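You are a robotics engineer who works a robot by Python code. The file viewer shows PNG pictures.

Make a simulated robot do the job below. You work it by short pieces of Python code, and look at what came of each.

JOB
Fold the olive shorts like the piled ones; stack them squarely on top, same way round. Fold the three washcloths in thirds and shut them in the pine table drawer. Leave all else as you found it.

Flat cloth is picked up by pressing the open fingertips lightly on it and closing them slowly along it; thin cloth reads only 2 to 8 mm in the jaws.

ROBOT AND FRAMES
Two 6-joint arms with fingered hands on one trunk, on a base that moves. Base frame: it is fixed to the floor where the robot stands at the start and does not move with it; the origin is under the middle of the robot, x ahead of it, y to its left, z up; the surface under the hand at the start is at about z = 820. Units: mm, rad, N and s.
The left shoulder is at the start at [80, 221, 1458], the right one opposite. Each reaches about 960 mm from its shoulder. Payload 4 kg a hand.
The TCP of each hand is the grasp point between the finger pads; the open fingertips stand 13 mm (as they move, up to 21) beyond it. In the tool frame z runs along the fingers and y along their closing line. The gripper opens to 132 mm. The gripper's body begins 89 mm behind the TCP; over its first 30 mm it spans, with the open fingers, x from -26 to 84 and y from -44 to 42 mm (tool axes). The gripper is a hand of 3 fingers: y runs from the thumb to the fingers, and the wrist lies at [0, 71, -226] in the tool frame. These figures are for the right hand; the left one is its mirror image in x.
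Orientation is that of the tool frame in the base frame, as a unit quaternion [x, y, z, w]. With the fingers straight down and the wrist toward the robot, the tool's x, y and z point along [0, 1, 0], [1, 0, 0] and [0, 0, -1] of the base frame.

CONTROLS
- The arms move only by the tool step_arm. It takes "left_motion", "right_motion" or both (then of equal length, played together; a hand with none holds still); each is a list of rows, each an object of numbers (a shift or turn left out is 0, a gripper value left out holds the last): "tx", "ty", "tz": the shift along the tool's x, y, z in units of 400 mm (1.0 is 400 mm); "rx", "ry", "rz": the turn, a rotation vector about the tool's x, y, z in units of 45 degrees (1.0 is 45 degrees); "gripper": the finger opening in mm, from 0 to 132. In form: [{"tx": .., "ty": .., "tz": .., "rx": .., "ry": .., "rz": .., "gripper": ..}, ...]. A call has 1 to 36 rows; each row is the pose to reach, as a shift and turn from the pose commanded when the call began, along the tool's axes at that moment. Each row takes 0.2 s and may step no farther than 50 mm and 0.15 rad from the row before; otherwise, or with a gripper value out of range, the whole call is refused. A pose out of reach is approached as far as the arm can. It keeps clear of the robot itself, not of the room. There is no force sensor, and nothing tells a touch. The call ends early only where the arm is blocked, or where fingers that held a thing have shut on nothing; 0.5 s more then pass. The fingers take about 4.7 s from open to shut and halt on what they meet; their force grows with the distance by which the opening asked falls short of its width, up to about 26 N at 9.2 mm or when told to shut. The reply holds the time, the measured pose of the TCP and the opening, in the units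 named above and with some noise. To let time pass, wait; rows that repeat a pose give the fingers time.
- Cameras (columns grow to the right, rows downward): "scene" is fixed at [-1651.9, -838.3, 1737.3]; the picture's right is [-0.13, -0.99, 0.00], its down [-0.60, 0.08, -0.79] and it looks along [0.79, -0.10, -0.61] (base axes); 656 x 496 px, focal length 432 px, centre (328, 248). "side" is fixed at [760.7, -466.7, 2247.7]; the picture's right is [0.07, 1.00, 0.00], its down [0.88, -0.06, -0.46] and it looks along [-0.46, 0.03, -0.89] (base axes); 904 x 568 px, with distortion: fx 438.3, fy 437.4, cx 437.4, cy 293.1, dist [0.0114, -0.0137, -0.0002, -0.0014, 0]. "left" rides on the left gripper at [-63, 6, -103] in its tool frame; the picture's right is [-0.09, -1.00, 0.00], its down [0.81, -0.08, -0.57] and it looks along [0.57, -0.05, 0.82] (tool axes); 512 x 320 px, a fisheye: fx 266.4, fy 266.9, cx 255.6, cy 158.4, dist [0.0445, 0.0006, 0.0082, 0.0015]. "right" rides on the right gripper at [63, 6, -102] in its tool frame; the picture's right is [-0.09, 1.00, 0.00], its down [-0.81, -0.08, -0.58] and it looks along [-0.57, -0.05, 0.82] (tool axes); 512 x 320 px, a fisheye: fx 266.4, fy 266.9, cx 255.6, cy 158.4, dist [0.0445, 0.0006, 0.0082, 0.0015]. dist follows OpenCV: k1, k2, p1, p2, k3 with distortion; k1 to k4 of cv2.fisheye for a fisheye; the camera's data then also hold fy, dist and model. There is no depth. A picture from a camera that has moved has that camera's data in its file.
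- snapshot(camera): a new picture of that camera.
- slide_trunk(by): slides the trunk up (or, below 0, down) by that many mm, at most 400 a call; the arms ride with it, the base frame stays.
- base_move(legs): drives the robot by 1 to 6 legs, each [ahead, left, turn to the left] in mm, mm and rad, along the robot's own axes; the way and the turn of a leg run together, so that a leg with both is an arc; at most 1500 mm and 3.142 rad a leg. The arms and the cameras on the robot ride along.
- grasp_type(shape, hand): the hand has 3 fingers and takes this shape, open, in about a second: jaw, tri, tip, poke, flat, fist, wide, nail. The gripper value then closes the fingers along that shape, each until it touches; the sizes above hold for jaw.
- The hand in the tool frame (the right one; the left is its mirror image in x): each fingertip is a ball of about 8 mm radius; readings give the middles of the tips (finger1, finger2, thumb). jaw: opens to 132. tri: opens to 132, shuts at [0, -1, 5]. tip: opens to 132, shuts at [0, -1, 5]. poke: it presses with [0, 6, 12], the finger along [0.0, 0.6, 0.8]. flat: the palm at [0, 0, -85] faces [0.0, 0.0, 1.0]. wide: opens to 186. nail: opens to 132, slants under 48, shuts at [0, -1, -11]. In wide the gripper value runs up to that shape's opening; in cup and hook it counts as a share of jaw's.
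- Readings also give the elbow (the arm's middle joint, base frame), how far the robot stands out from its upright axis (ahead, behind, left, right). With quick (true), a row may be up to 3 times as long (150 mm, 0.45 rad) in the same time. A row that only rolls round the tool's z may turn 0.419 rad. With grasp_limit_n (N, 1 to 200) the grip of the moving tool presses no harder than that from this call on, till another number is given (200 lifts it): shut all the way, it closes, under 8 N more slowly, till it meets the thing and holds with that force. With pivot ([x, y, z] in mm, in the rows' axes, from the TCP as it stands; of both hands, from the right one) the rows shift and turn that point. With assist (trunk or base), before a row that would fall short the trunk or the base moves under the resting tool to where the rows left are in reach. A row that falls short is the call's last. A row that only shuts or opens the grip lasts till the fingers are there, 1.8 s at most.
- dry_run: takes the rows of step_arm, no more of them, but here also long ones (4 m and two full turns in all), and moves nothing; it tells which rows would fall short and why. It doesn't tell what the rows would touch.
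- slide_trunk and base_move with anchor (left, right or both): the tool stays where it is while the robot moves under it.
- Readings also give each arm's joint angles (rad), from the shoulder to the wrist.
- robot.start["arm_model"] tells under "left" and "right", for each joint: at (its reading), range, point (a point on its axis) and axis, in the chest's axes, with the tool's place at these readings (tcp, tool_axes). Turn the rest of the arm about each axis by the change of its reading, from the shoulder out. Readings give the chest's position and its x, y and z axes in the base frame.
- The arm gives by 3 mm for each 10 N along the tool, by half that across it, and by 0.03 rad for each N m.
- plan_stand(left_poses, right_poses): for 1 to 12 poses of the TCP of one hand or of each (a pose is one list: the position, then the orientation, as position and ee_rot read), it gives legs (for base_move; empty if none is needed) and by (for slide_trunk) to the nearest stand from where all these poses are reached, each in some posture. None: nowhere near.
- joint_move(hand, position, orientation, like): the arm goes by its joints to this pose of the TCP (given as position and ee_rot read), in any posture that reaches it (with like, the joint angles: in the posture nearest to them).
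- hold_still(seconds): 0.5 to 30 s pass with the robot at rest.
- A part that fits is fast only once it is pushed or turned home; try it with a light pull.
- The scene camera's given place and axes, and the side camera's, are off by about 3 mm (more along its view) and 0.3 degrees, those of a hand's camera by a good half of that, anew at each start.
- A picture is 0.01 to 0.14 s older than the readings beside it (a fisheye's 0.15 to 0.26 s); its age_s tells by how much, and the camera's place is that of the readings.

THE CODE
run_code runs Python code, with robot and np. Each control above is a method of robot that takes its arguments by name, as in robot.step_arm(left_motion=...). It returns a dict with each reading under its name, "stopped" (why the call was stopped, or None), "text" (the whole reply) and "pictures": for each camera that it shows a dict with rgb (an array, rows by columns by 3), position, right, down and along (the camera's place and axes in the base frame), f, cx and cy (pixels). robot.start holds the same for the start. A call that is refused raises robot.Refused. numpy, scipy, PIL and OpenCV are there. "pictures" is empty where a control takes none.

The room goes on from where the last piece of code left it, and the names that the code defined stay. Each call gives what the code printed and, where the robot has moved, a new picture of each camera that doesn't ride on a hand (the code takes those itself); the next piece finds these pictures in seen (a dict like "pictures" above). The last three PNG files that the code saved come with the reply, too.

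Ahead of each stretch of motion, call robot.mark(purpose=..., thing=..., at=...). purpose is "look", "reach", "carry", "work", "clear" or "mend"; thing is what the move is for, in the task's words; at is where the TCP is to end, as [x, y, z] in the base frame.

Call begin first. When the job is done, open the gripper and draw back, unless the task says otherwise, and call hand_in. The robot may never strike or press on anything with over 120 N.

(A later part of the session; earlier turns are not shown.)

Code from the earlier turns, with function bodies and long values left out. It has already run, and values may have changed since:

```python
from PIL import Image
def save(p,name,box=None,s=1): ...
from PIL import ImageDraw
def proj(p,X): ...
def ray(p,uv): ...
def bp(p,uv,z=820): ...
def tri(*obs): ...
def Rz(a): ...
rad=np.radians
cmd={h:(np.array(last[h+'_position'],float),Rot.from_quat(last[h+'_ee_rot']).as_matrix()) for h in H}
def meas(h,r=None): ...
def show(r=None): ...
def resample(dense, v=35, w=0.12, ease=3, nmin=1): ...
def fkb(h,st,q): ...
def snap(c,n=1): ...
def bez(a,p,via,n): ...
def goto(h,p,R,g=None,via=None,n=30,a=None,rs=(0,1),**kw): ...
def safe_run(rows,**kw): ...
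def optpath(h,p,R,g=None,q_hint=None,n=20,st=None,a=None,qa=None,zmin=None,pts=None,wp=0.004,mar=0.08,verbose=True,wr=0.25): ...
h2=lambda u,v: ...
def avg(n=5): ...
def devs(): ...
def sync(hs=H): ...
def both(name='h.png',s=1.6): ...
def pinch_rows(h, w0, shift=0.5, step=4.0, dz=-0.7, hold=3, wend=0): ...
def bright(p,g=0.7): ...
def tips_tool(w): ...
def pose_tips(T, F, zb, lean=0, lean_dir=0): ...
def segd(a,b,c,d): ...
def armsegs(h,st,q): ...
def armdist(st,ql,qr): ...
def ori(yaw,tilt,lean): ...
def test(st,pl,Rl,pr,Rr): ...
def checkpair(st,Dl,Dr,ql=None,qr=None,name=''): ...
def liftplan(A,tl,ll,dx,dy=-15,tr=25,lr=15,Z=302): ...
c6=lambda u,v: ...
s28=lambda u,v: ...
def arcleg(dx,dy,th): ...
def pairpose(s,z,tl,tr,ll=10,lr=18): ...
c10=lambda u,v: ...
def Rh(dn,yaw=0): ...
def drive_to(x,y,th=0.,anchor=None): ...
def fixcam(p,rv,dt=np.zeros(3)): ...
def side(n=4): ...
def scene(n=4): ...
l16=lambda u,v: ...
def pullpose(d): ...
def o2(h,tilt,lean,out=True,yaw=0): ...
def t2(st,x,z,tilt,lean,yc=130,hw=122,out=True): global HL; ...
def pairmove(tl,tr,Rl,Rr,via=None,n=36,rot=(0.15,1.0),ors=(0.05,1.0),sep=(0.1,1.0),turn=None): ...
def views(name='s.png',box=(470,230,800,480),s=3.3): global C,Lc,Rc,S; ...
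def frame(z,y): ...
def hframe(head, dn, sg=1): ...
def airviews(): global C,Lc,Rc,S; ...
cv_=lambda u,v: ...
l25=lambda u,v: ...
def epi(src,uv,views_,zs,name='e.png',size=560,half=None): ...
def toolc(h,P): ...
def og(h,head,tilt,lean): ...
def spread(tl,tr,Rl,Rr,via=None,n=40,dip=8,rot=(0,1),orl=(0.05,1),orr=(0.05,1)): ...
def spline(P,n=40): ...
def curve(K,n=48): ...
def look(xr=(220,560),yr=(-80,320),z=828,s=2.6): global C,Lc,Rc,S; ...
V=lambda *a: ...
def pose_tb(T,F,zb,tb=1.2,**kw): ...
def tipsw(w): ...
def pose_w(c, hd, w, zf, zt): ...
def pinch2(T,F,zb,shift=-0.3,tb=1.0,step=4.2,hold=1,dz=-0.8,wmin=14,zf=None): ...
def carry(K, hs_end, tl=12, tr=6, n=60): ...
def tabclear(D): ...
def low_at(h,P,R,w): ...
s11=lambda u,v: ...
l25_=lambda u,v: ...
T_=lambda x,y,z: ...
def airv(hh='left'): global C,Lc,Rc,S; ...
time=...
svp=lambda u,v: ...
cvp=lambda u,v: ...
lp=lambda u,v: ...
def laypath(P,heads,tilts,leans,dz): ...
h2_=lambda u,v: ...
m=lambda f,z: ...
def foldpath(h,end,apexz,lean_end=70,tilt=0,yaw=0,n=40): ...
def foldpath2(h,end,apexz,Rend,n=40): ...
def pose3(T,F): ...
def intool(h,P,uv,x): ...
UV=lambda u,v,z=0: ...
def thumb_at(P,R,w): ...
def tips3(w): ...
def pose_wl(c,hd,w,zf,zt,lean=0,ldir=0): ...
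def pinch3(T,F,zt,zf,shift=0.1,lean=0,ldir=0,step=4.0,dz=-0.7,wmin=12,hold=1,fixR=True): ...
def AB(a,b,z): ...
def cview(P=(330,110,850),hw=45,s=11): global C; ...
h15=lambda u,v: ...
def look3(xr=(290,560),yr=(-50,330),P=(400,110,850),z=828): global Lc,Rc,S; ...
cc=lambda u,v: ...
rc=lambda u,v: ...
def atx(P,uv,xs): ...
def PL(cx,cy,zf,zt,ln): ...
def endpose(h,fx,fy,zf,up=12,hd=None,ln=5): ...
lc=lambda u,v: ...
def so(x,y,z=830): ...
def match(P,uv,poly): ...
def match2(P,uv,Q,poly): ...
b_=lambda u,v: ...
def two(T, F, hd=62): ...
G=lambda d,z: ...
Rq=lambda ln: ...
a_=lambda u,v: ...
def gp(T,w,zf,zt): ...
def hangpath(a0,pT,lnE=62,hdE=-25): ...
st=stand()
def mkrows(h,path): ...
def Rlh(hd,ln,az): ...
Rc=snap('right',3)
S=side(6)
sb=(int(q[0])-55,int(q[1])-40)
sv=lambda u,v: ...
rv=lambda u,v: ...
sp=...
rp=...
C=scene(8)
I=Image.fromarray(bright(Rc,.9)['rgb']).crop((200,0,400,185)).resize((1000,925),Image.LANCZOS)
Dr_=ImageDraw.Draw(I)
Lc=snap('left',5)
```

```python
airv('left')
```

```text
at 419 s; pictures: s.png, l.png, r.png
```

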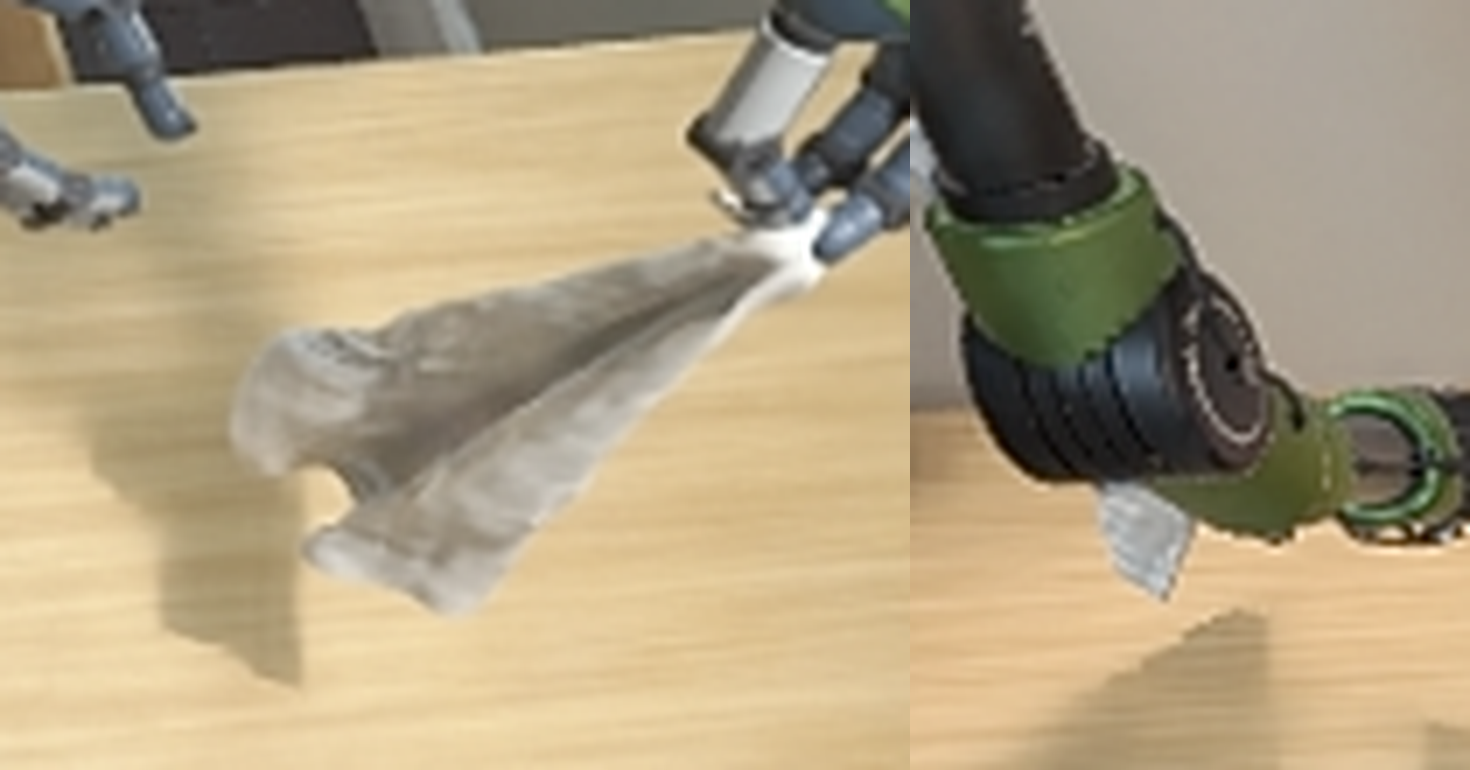

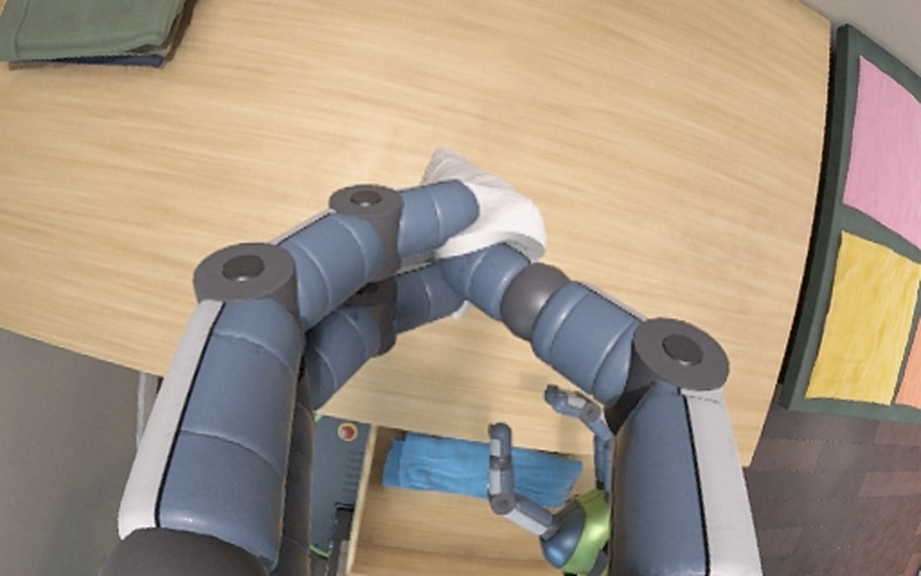

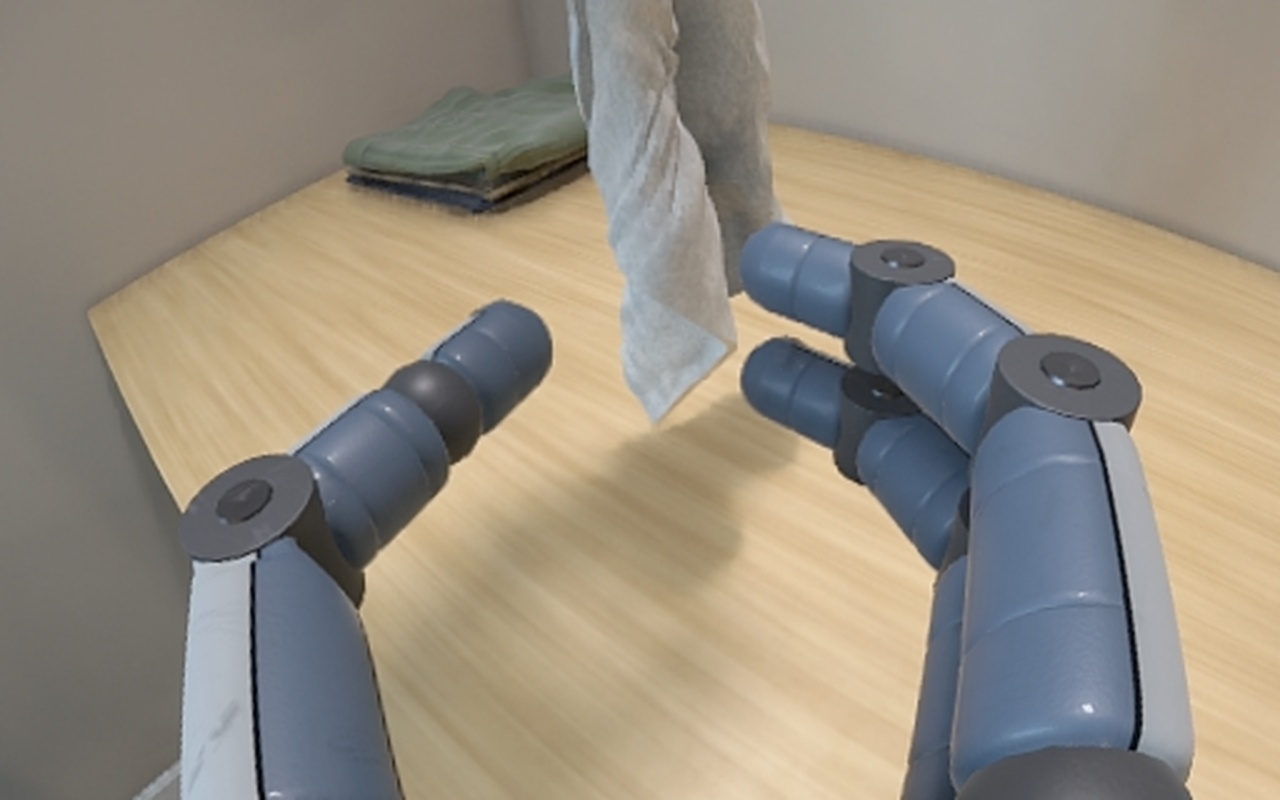

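```python
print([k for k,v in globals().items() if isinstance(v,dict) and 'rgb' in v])
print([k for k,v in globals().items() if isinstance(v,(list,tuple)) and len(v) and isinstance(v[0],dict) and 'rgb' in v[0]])
Rc=snap('right',8); Lc=snap('left',8); S=side(8)
save(bright(Rc,.8),'r.png',(200,0,340,180),5.5)
save(bright(Lc,.9),'l.png',(200,60,340,200),6)
save(bright(S,.9),'s.png',(airviews.sb[0]-30,airviews.sb[1]-20,airviews.sb[0]+150,airviews.sb[1]+120),7)
print(airviews.sb)
```

```text
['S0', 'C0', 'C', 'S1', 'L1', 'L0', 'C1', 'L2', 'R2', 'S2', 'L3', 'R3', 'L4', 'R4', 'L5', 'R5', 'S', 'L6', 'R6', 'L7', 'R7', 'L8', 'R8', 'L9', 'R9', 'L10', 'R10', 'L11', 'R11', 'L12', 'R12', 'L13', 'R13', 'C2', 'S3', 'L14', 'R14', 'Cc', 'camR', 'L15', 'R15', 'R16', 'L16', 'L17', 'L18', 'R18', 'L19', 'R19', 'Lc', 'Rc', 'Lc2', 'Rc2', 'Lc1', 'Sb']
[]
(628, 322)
at 419 s; pictures: r.png, l.png, s.png
```

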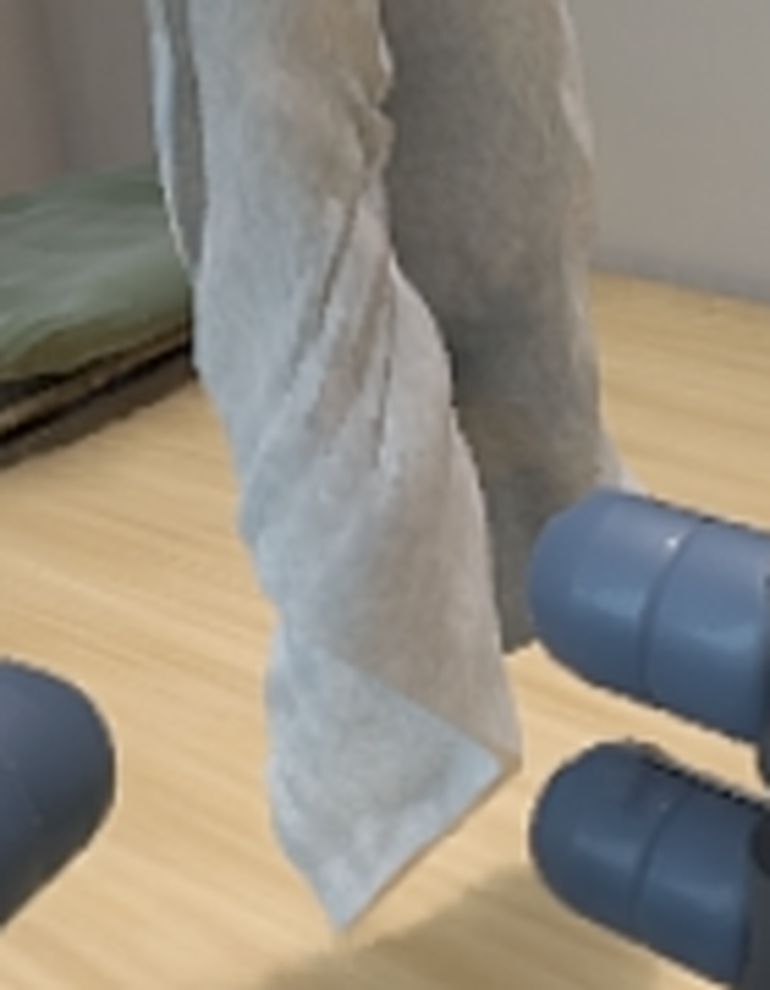

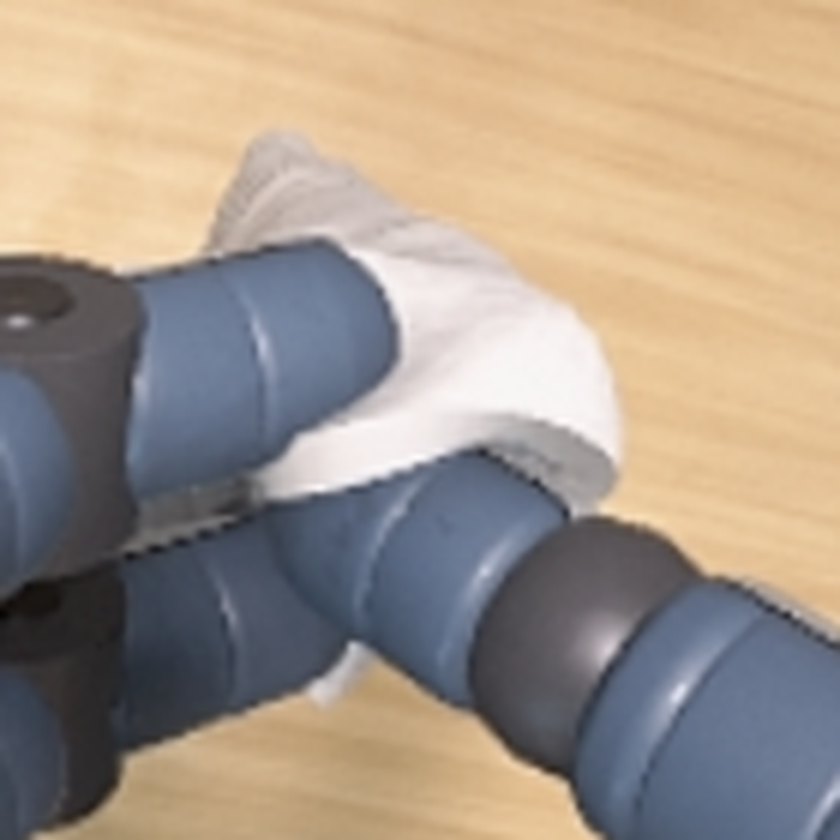

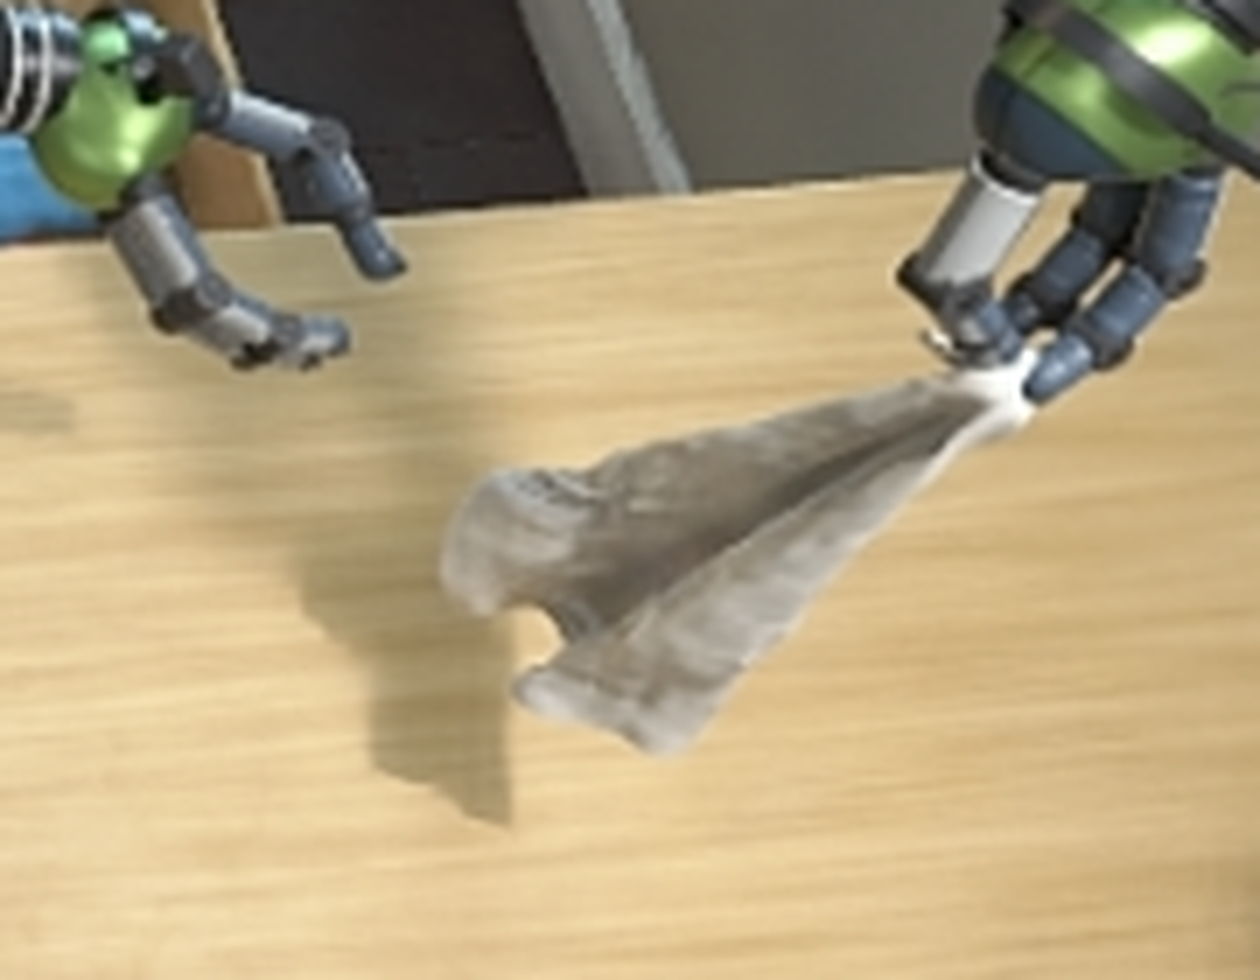

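```python
o=(airviews.sb[0]-30,airviews.sb[1]-20)
s7=lambda u,v:(o[0]+u/7-.43,o[1]+v/7-.43)
g=meas('left')[0]
im=Image.fromarray(bright(Rc,.8)['rgb']).crop((220,20,380,180)).resize((960,960),Image.LANCZOS); D=ImageDraw.Draw(im)
for nm,uv,col in (('tip',s7(515,690),'red'),('fold',s7(675,752),'yellow'),('valley',s7(565,640),'cyan')):
    for z in range(920,1011,10):
        X=bp(S,uv,z); q=proj(Rc,[X])[0]; ql=proj(Lc,[X])[0]
        print(nm,X.round(),round(np.linalg.norm(X-g)),q.round(),ql.round())
        u,v=(q[0]+.5-220)*6,(q[1]+.5-20)*6; D.ellipse([u-4,v-4,u+4,v+4],outline=col); D.text((u+5,v-4),str(z),fill=col)
im.save('r.png')
```

```text
tip [488. 266. 920.] 311 [303. 116.] [260. 115.]
tip [490. 260. 930.] 302 [308. 110.] [265. 114.]
tip [492. 255. 940.] 293 [313. 103.] [270. 114.]
tip [494. 249. 950.] 285 [319.  95.] [275. 113.]
tip [496. 244. 960.] 277 [325.  87.] [280. 112.]
tip [498. 238. 970.] 269 [331.  79.] [285. 111.]
tip [500. 233. 980.] 261 [337.  71.] [291. 110.]
tip [502. 227. 990.] 254 [343.  62.] [297. 109.]
tip [ 504.  222. 1000.] 247 [350.  53.] [303. 108.]
tip [ 506.  216. 1010.] 241 [357.  44.] [310. 107.]
fold [519. 326. 920.] 315 [278.  93.] [228.  87.]
fold [521. 320. 930.] 305 [282.  87.] [232.  86.]
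fold [523. 314. 940.] 296 [286.  80.] [237.  85.]
fold [524. 308. 950.] 287 [291.  74.] [241.  83.]
fold [526. 302. 960.] 277 [295.  67.] [246.  82.]
fold [528. 296. 970.] 269 [300.  60.] [251.  81.]
fold [530. 290. 980.] 260 [305.  52.] [257.  79.]
fold [532. 284. 990.] 251 [310.  45.] [262.  78.]
fold [ 534.  278. 1000.] 243 [315.  37.] [268.  76.]
fold [ 535.  272. 1010.] 236 [321.  29.] [274.  74.]
valley [468. 295. 920.] 307 [272. 117.] [240. 123.]
valley [470. 289. 930.] 297 [277. 110.] [244. 122.]
valley [472. 283. 940.] 288 [282. 103.] [249. 121.]
valley [475. 277. 950.] 278 [287.  95.] [254. 121.]
valley [477. 272. 960.] 269 [292.  87.] [259. 120.]
valley [479. 266. 970.] 261 [298.  79.] [264. 119.]
valley [481. 260. 980.] 252 [304.  71.] [269. 118.]
valley [483. 254. 990.] 244 [310.  62.] [275. 117.]
valley [ 486.  249. 1000.] 236 [316.  53.] [281. 116.]
valley [ 488.  243. 1010.] 228 [323.  43.] [287. 115.]
at 419 s; pictures: r.png
```

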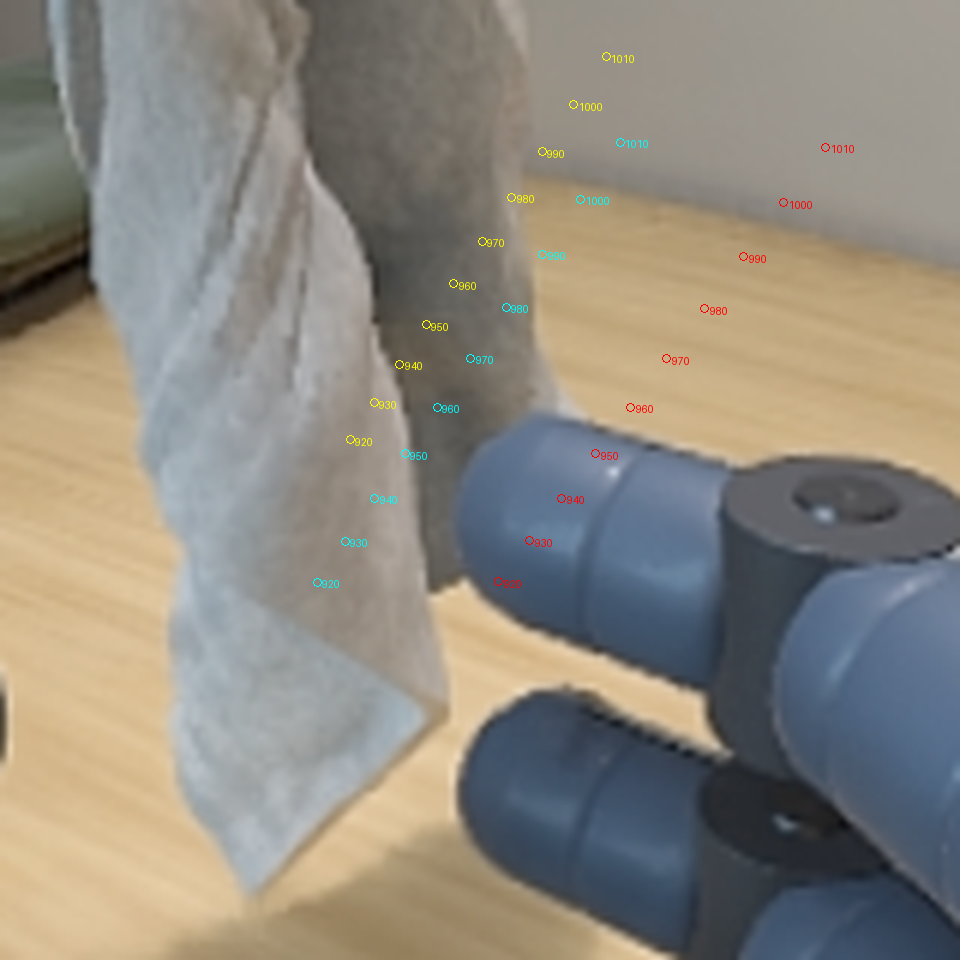

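```python
for hd in (150,160,170):
  for p in (V(445,305,1226),V(440,340,1226)):
    for ln,az in ((30,0),(15,0),(30,-30),(30,30)):
        n=12; D=[(cmd['left'][0]+(p-cmd['left'][0])*s,Rlh(100+(hd-100)*s,30+(ln-30)*s,az*s),None) for s in np.linspace(0,1,n+1)]
        ql,qr,ok=checkpair(st,D,[(cmd['right'][0],cmd['right'][1],None)]*(n+1))
        print(hd,p,ln,az,np.round(ql[-1],2) if np.ndim(ql)>1 else np.round(ql,2),ok)
```

```text
 errL 0.000 errR 0.000 marL [1.66 1.31 0.48 2.25 0.46 0.26] marR [1.84 1.09 1.22 1.31 0.61 2.7 ] dist 268
150 [ 445.  305. 1226.] 30 0 [-0.21  0.16  2.08  0.15 -1.07  2.74] True
 errL 0.000 errR 0.000 marL [1.68 1.43 0.57 2.25 0.46 0.19] marR [1.84 1.09 1.22 1.31 0.61 2.7 ] dist 268
150 [ 445.  305. 1226.] 15 0 [-0.19  0.32  1.97  0.18 -1.38  2.81] True
 errL 0.000 errR 0.000 marL [1.76 1.32 0.52 2.23 0.46 0.26] marR [1.84 1.09 1.22 1.31 0.61 2.7 ] dist 268
150 [ 445.  305. 1226.] 30 -30 [-0.07  0.17  2.05  0.48 -1.08  2.74] True
 errL 0.000 errR 0.000 marL [1.54 1.38 0.52 2.25 0.46 0.25] marR [1.84 1.09 1.22 1.31 0.61 2.7 ] dist 268
150 [ 445.  305. 1226.] 30 30 [-0.33  0.23  2.02 -0.15 -1.22  2.75] True
 errL 0.000 errR 0.000 marL [1.75 1.28 0.45 2.25 0.46 0.34] marR [1.84 1.09 1.22 1.31 0.61 2.7 ] dist 268
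150 [ 440.  340. 1226.] 30 0 [-0.12  0.13  2.11  0.24 -1.09  2.67] True
 errL 0.000 errR 0.000 marL [1.76 1.42 0.55 2.25 0.46 0.25] marR [1.84 1.09 1.22 1.31 0.61 2.7 ] dist 268
150 [ 440.  340. 1226.] 15 0 [-0.11  0.3   2.01  0.24 -1.4   2.76] True
 errL 0.000 errR 0.000 marL [1.76 1.3  0.5  2.21 0.46 0.33] marR [1.84 1.09 1.22 1.31 0.61 2.7 ] dist 268
150 [ 440.  340. 1226.] 30 -30 [ 0.01  0.15  2.07  0.56 -1.12  2.68] True
 errL 0.000 errR 0.000 marL [1.61 1.35 0.49 2.25 0.46 0.32] marR [1.84 1.09 1.22 1.31 0.61 2.7 ] dist 268
150 [ 440.  340. 1226.] 30 30 [-0.25  0.2   2.07 -0.07 -1.23  2.68] True
 errL 0.000 errR 0.000 marL [1.63 1.3  0.48 2.25 0.46 0.04] marR [1.84 1.09 1.22 1.31 0.61 2.7 ] dist 268
160 [ 445.  305. 1226.] 30 0 [-0.24  0.15  2.08 -0.01 -1.03  2.96] True
 errL 0.000 errR 0.000 marL [1.65 1.42 0.56 2.25 0.46 0.01] marR [1.84 1.09 1.22 1.31 0.61 2.7 ] dist 268
160 [ 445.  305. 1226.] 15 0 [-0.21  0.31  1.98  0.05 -1.35  2.99] True
 errL 0.000 errR 0.000 marL [1.76 1.31 0.5  2.24 0.46 0.04] marR [1.84 1.09 1.22 1.31 0.61 2.7 ] dist 268
160 [ 445.  305. 1226.] 30 -30 [-0.1   0.16  2.06  0.32 -1.05  2.96] True
 errL 0.000 errR 0.000 marL [1.51 1.36 0.52 2.25 0.46 0.05] marR [1.84 1.09 1.22 1.31 0.61 2.7 ] dist 268
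160 [ 445.  305. 1226.] 30 30 [-0.36  0.23  2.01 -0.29 -1.18  2.95] True
 errL 0.000 errR 0.000 marL [1.71 1.27 0.45 2.25 0.46 0.12] marR [1.84 1.09 1.22 1.31 0.61 2.7 ] dist 268
160 [ 440.  340. 1226.] 30 0 [-0.15  0.12  2.12  0.09 -1.04  2.88] True
 errL 0.000 errR 0.000 marL [1.73 1.41 0.54 2.25 0.46 0.07] marR [1.84 1.09 1.22 1.31 0.61 2.7 ] dist 268
160 [ 440.  340. 1226.] 15 0 [-0.14  0.29  2.02  0.11 -1.37  2.93] True
 errL 0.000 errR 0.000 marL [1.76 1.29 0.48 2.23 0.46 0.11] marR [1.84 1.09 1.22 1.31 0.61 2.7 ] dist 268
160 [ 440.  340. 1226.] 30 -30 [-0.01  0.14  2.09  0.41 -1.08  2.89] True
 errL 0.000 errR 0.000 marL [1.59 1.34 0.49 2.25 0.46 0.12] marR [1.84 1.09 1.22 1.31 0.61 2.7 ] dist 268
160 [ 440.  340. 1226.] 30 30 [-0.28  0.19  2.06 -0.21 -1.18  2.88] True
 errL 0.201 errR 0.000 marL [1.6  1.3  0.48 2.25 0.46 0.  ] marR [1.84 1.09 1.22 1.31 0.61 2.7 ] dist 268
170 [ 445.  305. 1226.] 30 0 [-0.27  0.15  2.08 -0.17 -1.03  3.  ] False
 errL 0.177 errR 0.000 marL [1.63 1.41 0.55 2.25 0.46 0.  ] marR [1.84 1.09 1.22 1.31 0.61 2.7 ] dist 268
170 [ 445.  305. 1226.] 15 0 [-0.24  0.31  1.98 -0.09 -1.34  3.  ] False
 errL 0.198 errR 0.000 marL [1.73 1.3  0.49 2.25 0.46 0.  ] marR [1.84 1.09 1.22 1.31 0.61 2.7 ] dist 268
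170 [ 445.  305. 1226.] 30 -30 [-0.13  0.16  2.07  0.16 -1.04  3.  ] False
 errL 0.165 errR 0.000 marL [1.48 1.35 0.51 2.25 0.46 0.  ] marR [1.84 1.09 1.22 1.31 0.61 2.7 ] dist 268
170 [ 445.  305. 1226.] 30 30 [-0.39  0.23  2.   -0.44 -1.17  3.  ] False
 errL 0.117 errR 0.000 marL [1.68 1.27 0.45 2.25 0.46 0.  ] marR [1.84 1.09 1.22 1.31 0.61 2.7 ] dist 268
170 [ 440.  340. 1226.] 30 0 [-0.19  0.12  2.12 -0.08 -1.02  3.  ] False
 errL 0.114 errR 0.000 marL [1.7  1.4  0.53 2.25 0.46 0.  ] marR [1.84 1.09 1.22 1.31 0.61 2.7 ] dist 268
170 [ 440.  340. 1226.] 15 0 [-0.16  0.28  2.02 -0.03 -1.35  3.  ] False
 errL 0.117 errR 0.000 marL [1.76 1.28 0.47 2.24 0.46 0.  ] marR [1.84 1.09 1.22 1.31 0.61 2.7 ] dist 268
170 [ 440.  340. 1226.] 30 -30 [-0.04  0.14  2.1   0.25 -1.06  3.  ] False
 errL 0.095 errR 0.000 marL [1.56 1.33 0.49 2.25 0.46 0.  ] marR [1.84 1.09 1.22 1.31 0.61 2.7 ] dist 268
170 [ 440.  340. 1226.] 30 30 [-0.31  0.19  2.05 -0.36 -1.15  3.  ] False
at 419 s; pictures: none, as the robot has not moved
```

```python
p0,R0=cmd['left']; n=20
D={'left':[(p0+V(-3,15,0)*s,Rz(rad(55*s))@R0,None) for s in np.linspace(0,1,n+1)]}
ql,qr,ok=checkpair(st,D['left'],[(cmd['right'][0],cmd['right'][1],None)]*(n+1)); print(ql)
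if ok:
    robot.mark(purpose='carry',thing='grey washcloth',at=list(map(float,D['left'][-1][0])))
    safe_run(resample(D,v=30,w=0.075,ease=4))
    time.sleep(1.2)
    airv('left')
```

```text
errL 0.000 errR 0.000 marL [1.49 1.4  0.53 2.25 0.46 0.2 ] marR [1.84 1.09 1.22 1.31 0.61 2.7 ] dist 268
[-0.37  0.32  1.92 -0.33 -1.39  2.8 ]
t 423.0 stopped: None stand [-184.4  203.    -0.  1575. ]
  left [ 443.9  319.5 1226. ] dev [ 1.9 -0.5  0. ] ang 0.004 w 4.2 q [-0.37  0.34  1.91 -0.33 -1.38  2.8 ] tips [[-11.9, 4.1, 2.4], [12.1, 3.8, 2.5], [0.1, -4.3, -0.5]]
  right [ 335.2  190.6 1011.7] dev [0.2 0.6 1.7] ang 0.003 w 32.5 q [-0.02 -0.05  1.24  1.56 -1.4  -0.31] tips [[12.0, 24.9, 4.8], [-12.2, 24.4, 5.0], [0.8, -25.5, 4.9]]
at 424 s; pictures: scene, side, s.png, l.png, r.png
```

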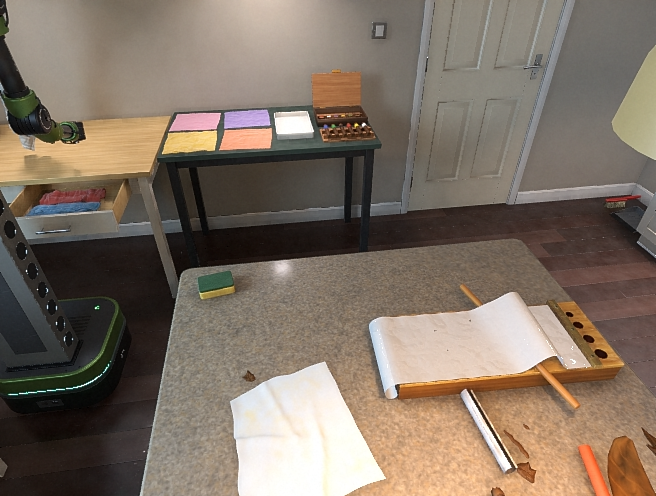

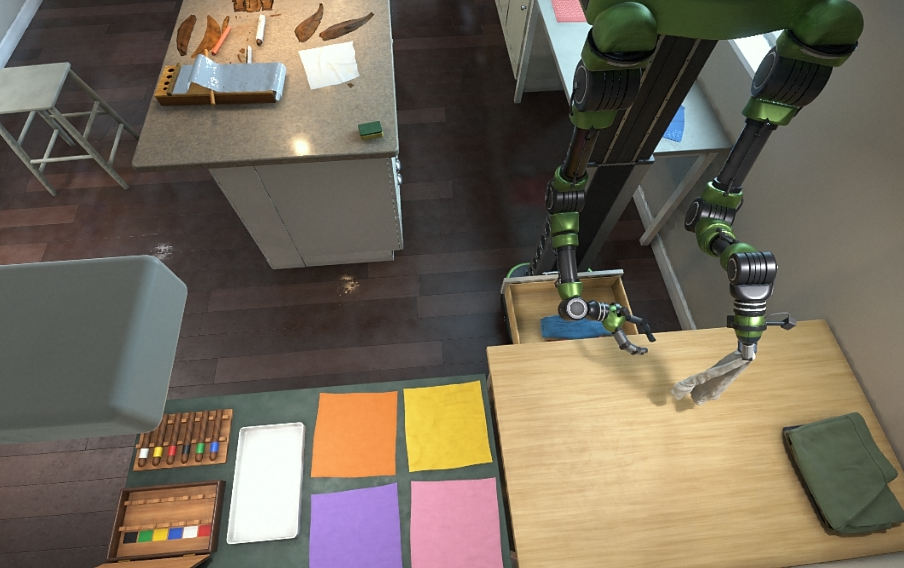

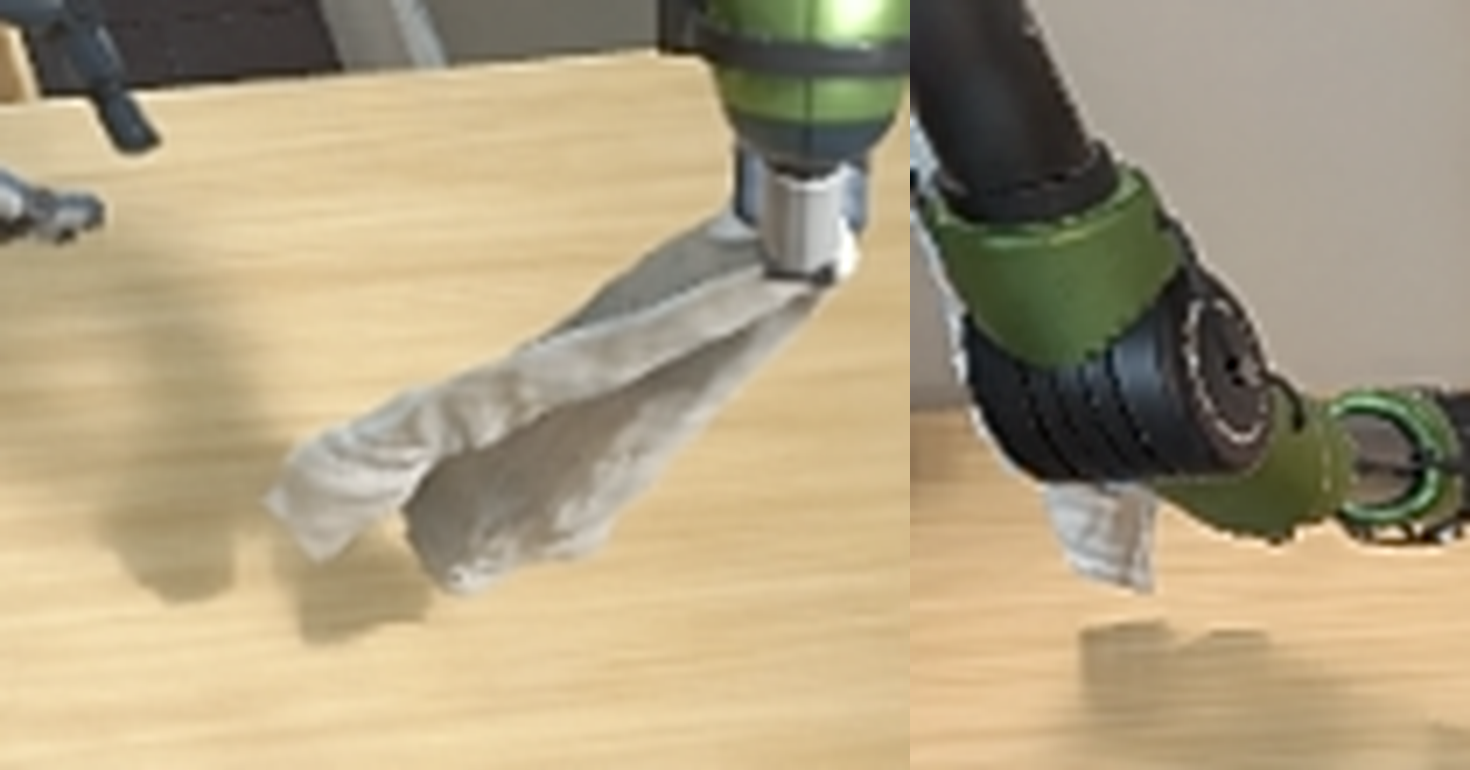

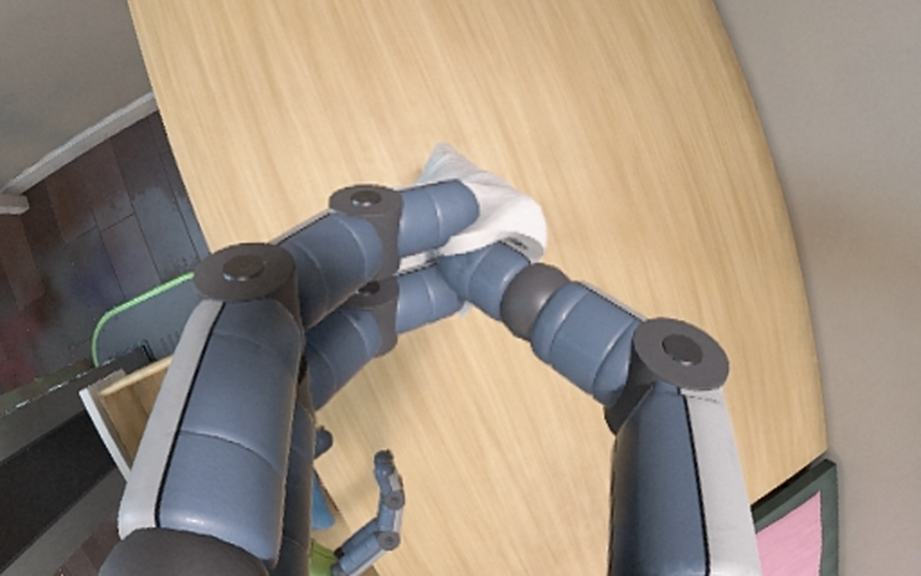

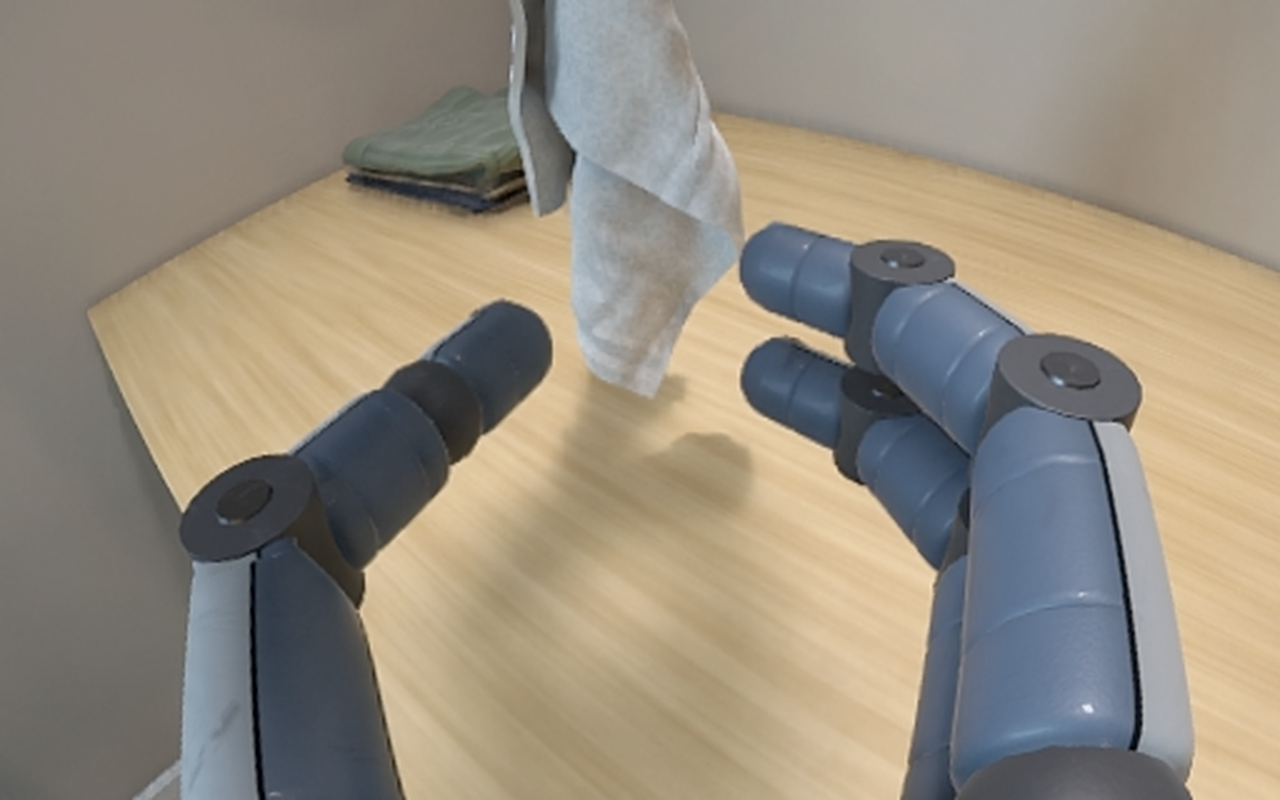

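```python
Rc=snap('right',8); S=side(8)
save(bright(Rc,.8),'r.png',(180,0,310,170),6)
g1=meas('left')[0]; g0=V(446.2,304.5,1225.6)
h25=lambda u,v:(u/2.5-.3,v/2.5-.3)
def prev(X): return g0+Rz(rad(-55))@(X-g1)
for uv in ((512,5),(512,100),(524,160),(535,214),(565,203)):
    d=ray(Rc,h25(*uv)); print(uv)
    for t in range(200,300,15):
        X=Rc['position']+d*t; q=proj(Rc,[prev(X)])[0]; qs=proj(S,[X])[0]
        print('   ',X.round(),'dist',round(np.linalg.norm(X-g1)),'prev px',q.round(),'side7',((qs-airviews.sb+.43)*7).round())
print(Rc['position'])
```

```text
(512, 5)
    [ 389.  280. 1063.] dist 176 prev px [163.   6.] side7 [395. 234.]
    [ 398.  292. 1061.] dist 173 prev px [179.   3.] side7 [428. 255.]
    [ 407.  304. 1060.] dist 171 prev px [194.   1.] side7 [462. 275.]
    [ 417.  316. 1058.] dist 170 prev px [208.  -0.] side7 [496. 296.]
    [ 426.  328. 1056.] dist 171 prev px [221.  -1.] side7 [531. 316.]
    [ 435.  340. 1055.] dist 173 prev px [233.  -3.] side7 [565. 337.]
    [ 444.  351. 1053.] dist 176 prev px [244.  -3.] side7 [599. 358.]
(512, 100)
    [ 383.  279. 1037.] dist 203 prev px [163.  38.] side7 [354. 241.]
    [ 391.  291. 1033.] dist 202 prev px [178.  36.] side7 [384. 261.]
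    [ 400.  303. 1029.] dist 202 prev px [192.  35.] side7 [415. 282.]
    [ 408.  315. 1026.] dist 203 prev px [205.  35.] side7 [445. 303.]
    [ 417.  326. 1022.] dist 206 prev px [217.  34.] side7 [475. 323.]
    [ 426.  338. 1018.] dist 209 prev px [229.  34.] side7 [505. 344.]
    [ 434.  350. 1015.] dist 214 prev px [239.  33.] side7 [535. 364.]
(524, 160)
    [ 380.  275. 1020.] dist 221 prev px [163.  58.] side7 [322. 249.]
    [ 388.  287. 1015.] dist 221 prev px [177.  58.] side7 [349. 270.]
    [ 397.  298. 1010.] dist 222 prev px [191.  57.] side7 [376. 291.]
    [ 405.  309. 1005.] dist 225 prev px [204.  57.] side7 [404. 312.]
    [ 413.  321. 1000.] dist 228 prev px [216.  57.] side7 [431. 332.]
    [422. 332. 995.] dist 233 prev px [227.  57.] side7 [458. 353.]
    [430. 344. 990.] dist 238 prev px [237.  57.] side7 [485. 374.]
(535, 214)
    [ 376.  270. 1004.] dist 237 prev px [162.  76.] side7 [291. 254.]
    [385. 281. 998.] dist 238 prev px [176.  77.] side7 [315. 275.]
    [393. 292. 992.] dist 241 prev px [189.  77.] side7 [340. 296.]
    [401. 303. 986.] dist 244 prev px [202.  77.] side7 [364. 317.]
    [409. 314. 980.] dist 248 prev px [213.  77.] side7 [389. 338.]
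    [417. 326. 974.] dist 253 prev px [224.  78.] side7 [413. 359.]
    [425. 337. 968.] dist 259 prev px [234.  78.] side7 [437. 379.]
(565, 203)
    [ 384.  265. 1006.] dist 234 prev px [167.  77.] side7 [286. 271.]
    [ 393.  276. 1000.] dist 236 prev px [182.  77.] side7 [311. 293.]
    [402. 286. 994.] dist 238 prev px [196.  77.] side7 [335. 316.]
    [410. 297. 988.] dist 241 prev px [209.  77.] side7 [359. 338.]
    [419. 308. 982.] dist 245 prev px [221.  78.] side7 [384. 360.]
    [428. 318. 976.] dist 250 prev px [232.  78.] side7 [408. 382.]
    [436. 329. 970.] dist 256 prev px [243.  79.] side7 [432. 404.]
[ 268.3  122.8 1085.5]
at 424 s; pictures: r.png
```

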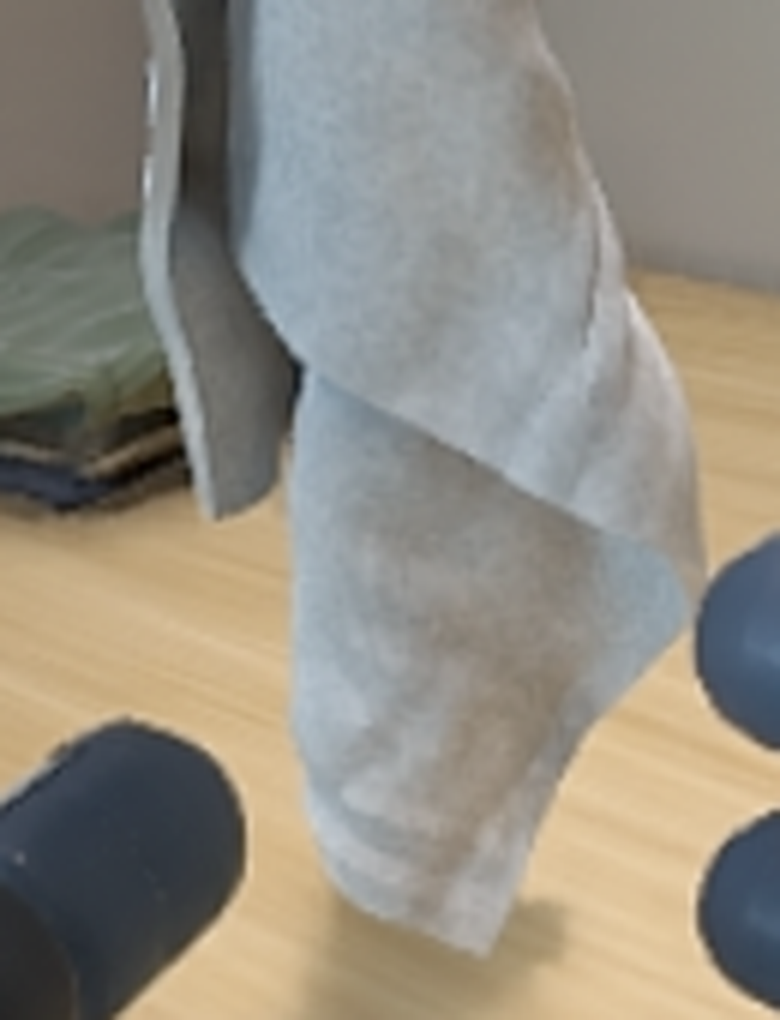

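```python
A=Rz(rad(55)); Rp=dict(Rc); Rp['position']=g1+A@(Rc['position']-g0)
for k in ('right','down','along'): Rp[k]=A@Rc[k]
b55=lambda u,v:(200+u/5.5-.41,v/5.5-.41); a6=lambda u,v:(180+u/6-.42,v/6-.42)
s7=lambda u,v:(airviews.sb[0]+u/7-.43,airviews.sb[1]+v/7-.43)
for nm,a,b in (('fold',b55(520,765),a6(695,610)),('g3',b55(343,935),a6(490,957)),('crease',b55(385,470),a6(590,340))):
    X,e=tri((Rp,a),(Rc,b)); print(nm,X.round(),np.round(e,1),np.linalg.norm(X-g1).round(),((proj(S,[X])[0]-airviews.sb+.43)*7).round())
im=Image.fromarray(bright(S,.9)['rgb']).crop((airviews.sb[0]+20,airviews.sb[1]+15,airviews.sb[0]+135,airviews.sb[1]+100)).resize((115*11,85*11),Image.LANCZOS); D=ImageDraw.Draw(im)
for uv,col in ((a6(240,260),'red'),(a6(215,520),'yellow'),(a6(695,610),'cyan'),(a6(155,270),'blue')):
    d=ray(Rc,uv)
    for t in range(200,330,20):
        X=Rc['position']+d*t; u,v=(proj(S,[X])[0]-airviews.sb-(20,15)+.5)*11; D.ellipse([u-4,v-4,u+4,v+4],outline=col); D.text((u+5,v-4),'%d'%np.linalg.norm(X-g1),fill=col)
im.save('s.png')
```

```text
fold [490. 276. 933.] [2.4 2.4] 300.0 [309. 560.]
g3 [451. 303. 863.] [0.2 0.2] 364.0 [264. 508.]
crease [470. 281. 990.] [4.8 4.8] 240.0 [372. 476.]
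at 424 s; pictures: s.png
```

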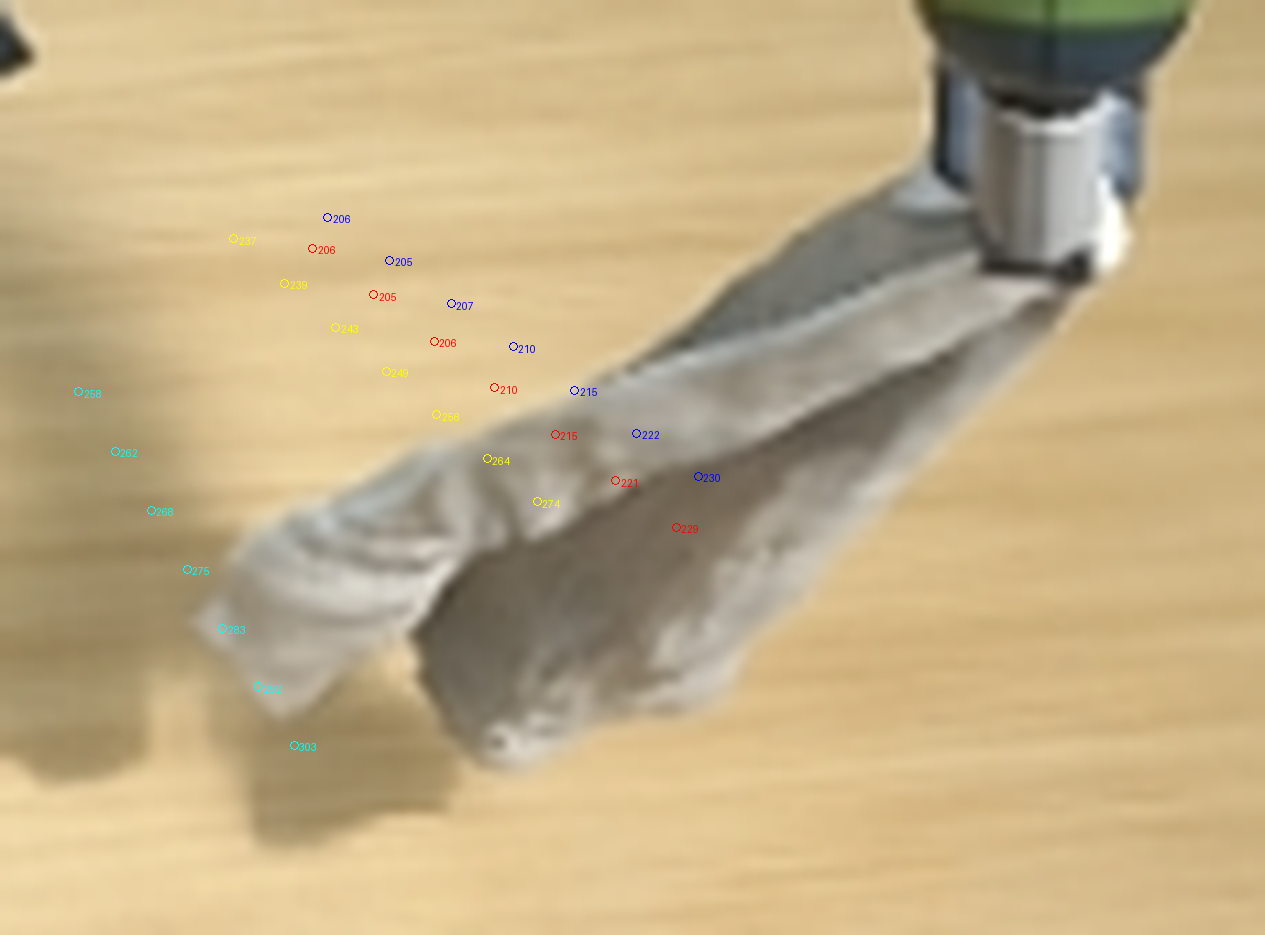

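```python
Rold=Rc
robot.mark(purpose='reach',thing='grey washcloth',at=[440.,345.,982.])
P=goto('right',V(372,312,986),hframe(28,6,-1),g=30,via=[V(335,240,1003),V(345,295,988)],n=24)
ql,qr,ok=checkpair(st,[(cmd['left'][0],cmd['left'][1],None)]*len(P),P); print(qr)
if ok:
    safe_run(resample({'right':P},v=25,w=0.1))
    time.sleep(.4); Rc=snap('right',6); save(bright(Rc,.8),'r.png',None,2.5)
```

```text
right lean 0 err 0.001 q [-0.49  0.07  1.02  1.98 -0.78 -0.55] margins [1.39 1.08 1.02 0.92 0.71 2.48] OK
 errL 0.000 errR 0.001 marL [1.49 1.47 0.64 2.53 0.62 0.2 ] marR [1.38 1.08 0.99 0.88 0.61 2.45] dist 250
[-0.49  0.07  1.02  1.98 -0.78 -0.55]
t 425.7 stopped: None stand [-184.4  203.    -0.  1575. ]
  left [ 443.9  320.  1226. ] dev [1.9 0.  0. ] ang 0.004 w 4.2 q [-0.37  0.34  1.91 -0.33 -1.38  2.8 ] tips [[-11.9, 4.1, 2.4], [12.1, 3.8, 2.5], [0.1, -4.3, -0.5]]
  right [371.4 312.6 987.5] dev [-0.6  0.6  1.5] ang 0.004 w 29.4 q [-0.48  0.07  1.01  1.98 -0.79 -0.56] tips [[11.4, 23.7, 4.5], [-11.4, 23.3, 5.0], [0.8, -23.7, 4.2]]
at 426 s; pictures: scene, side, r.png
```

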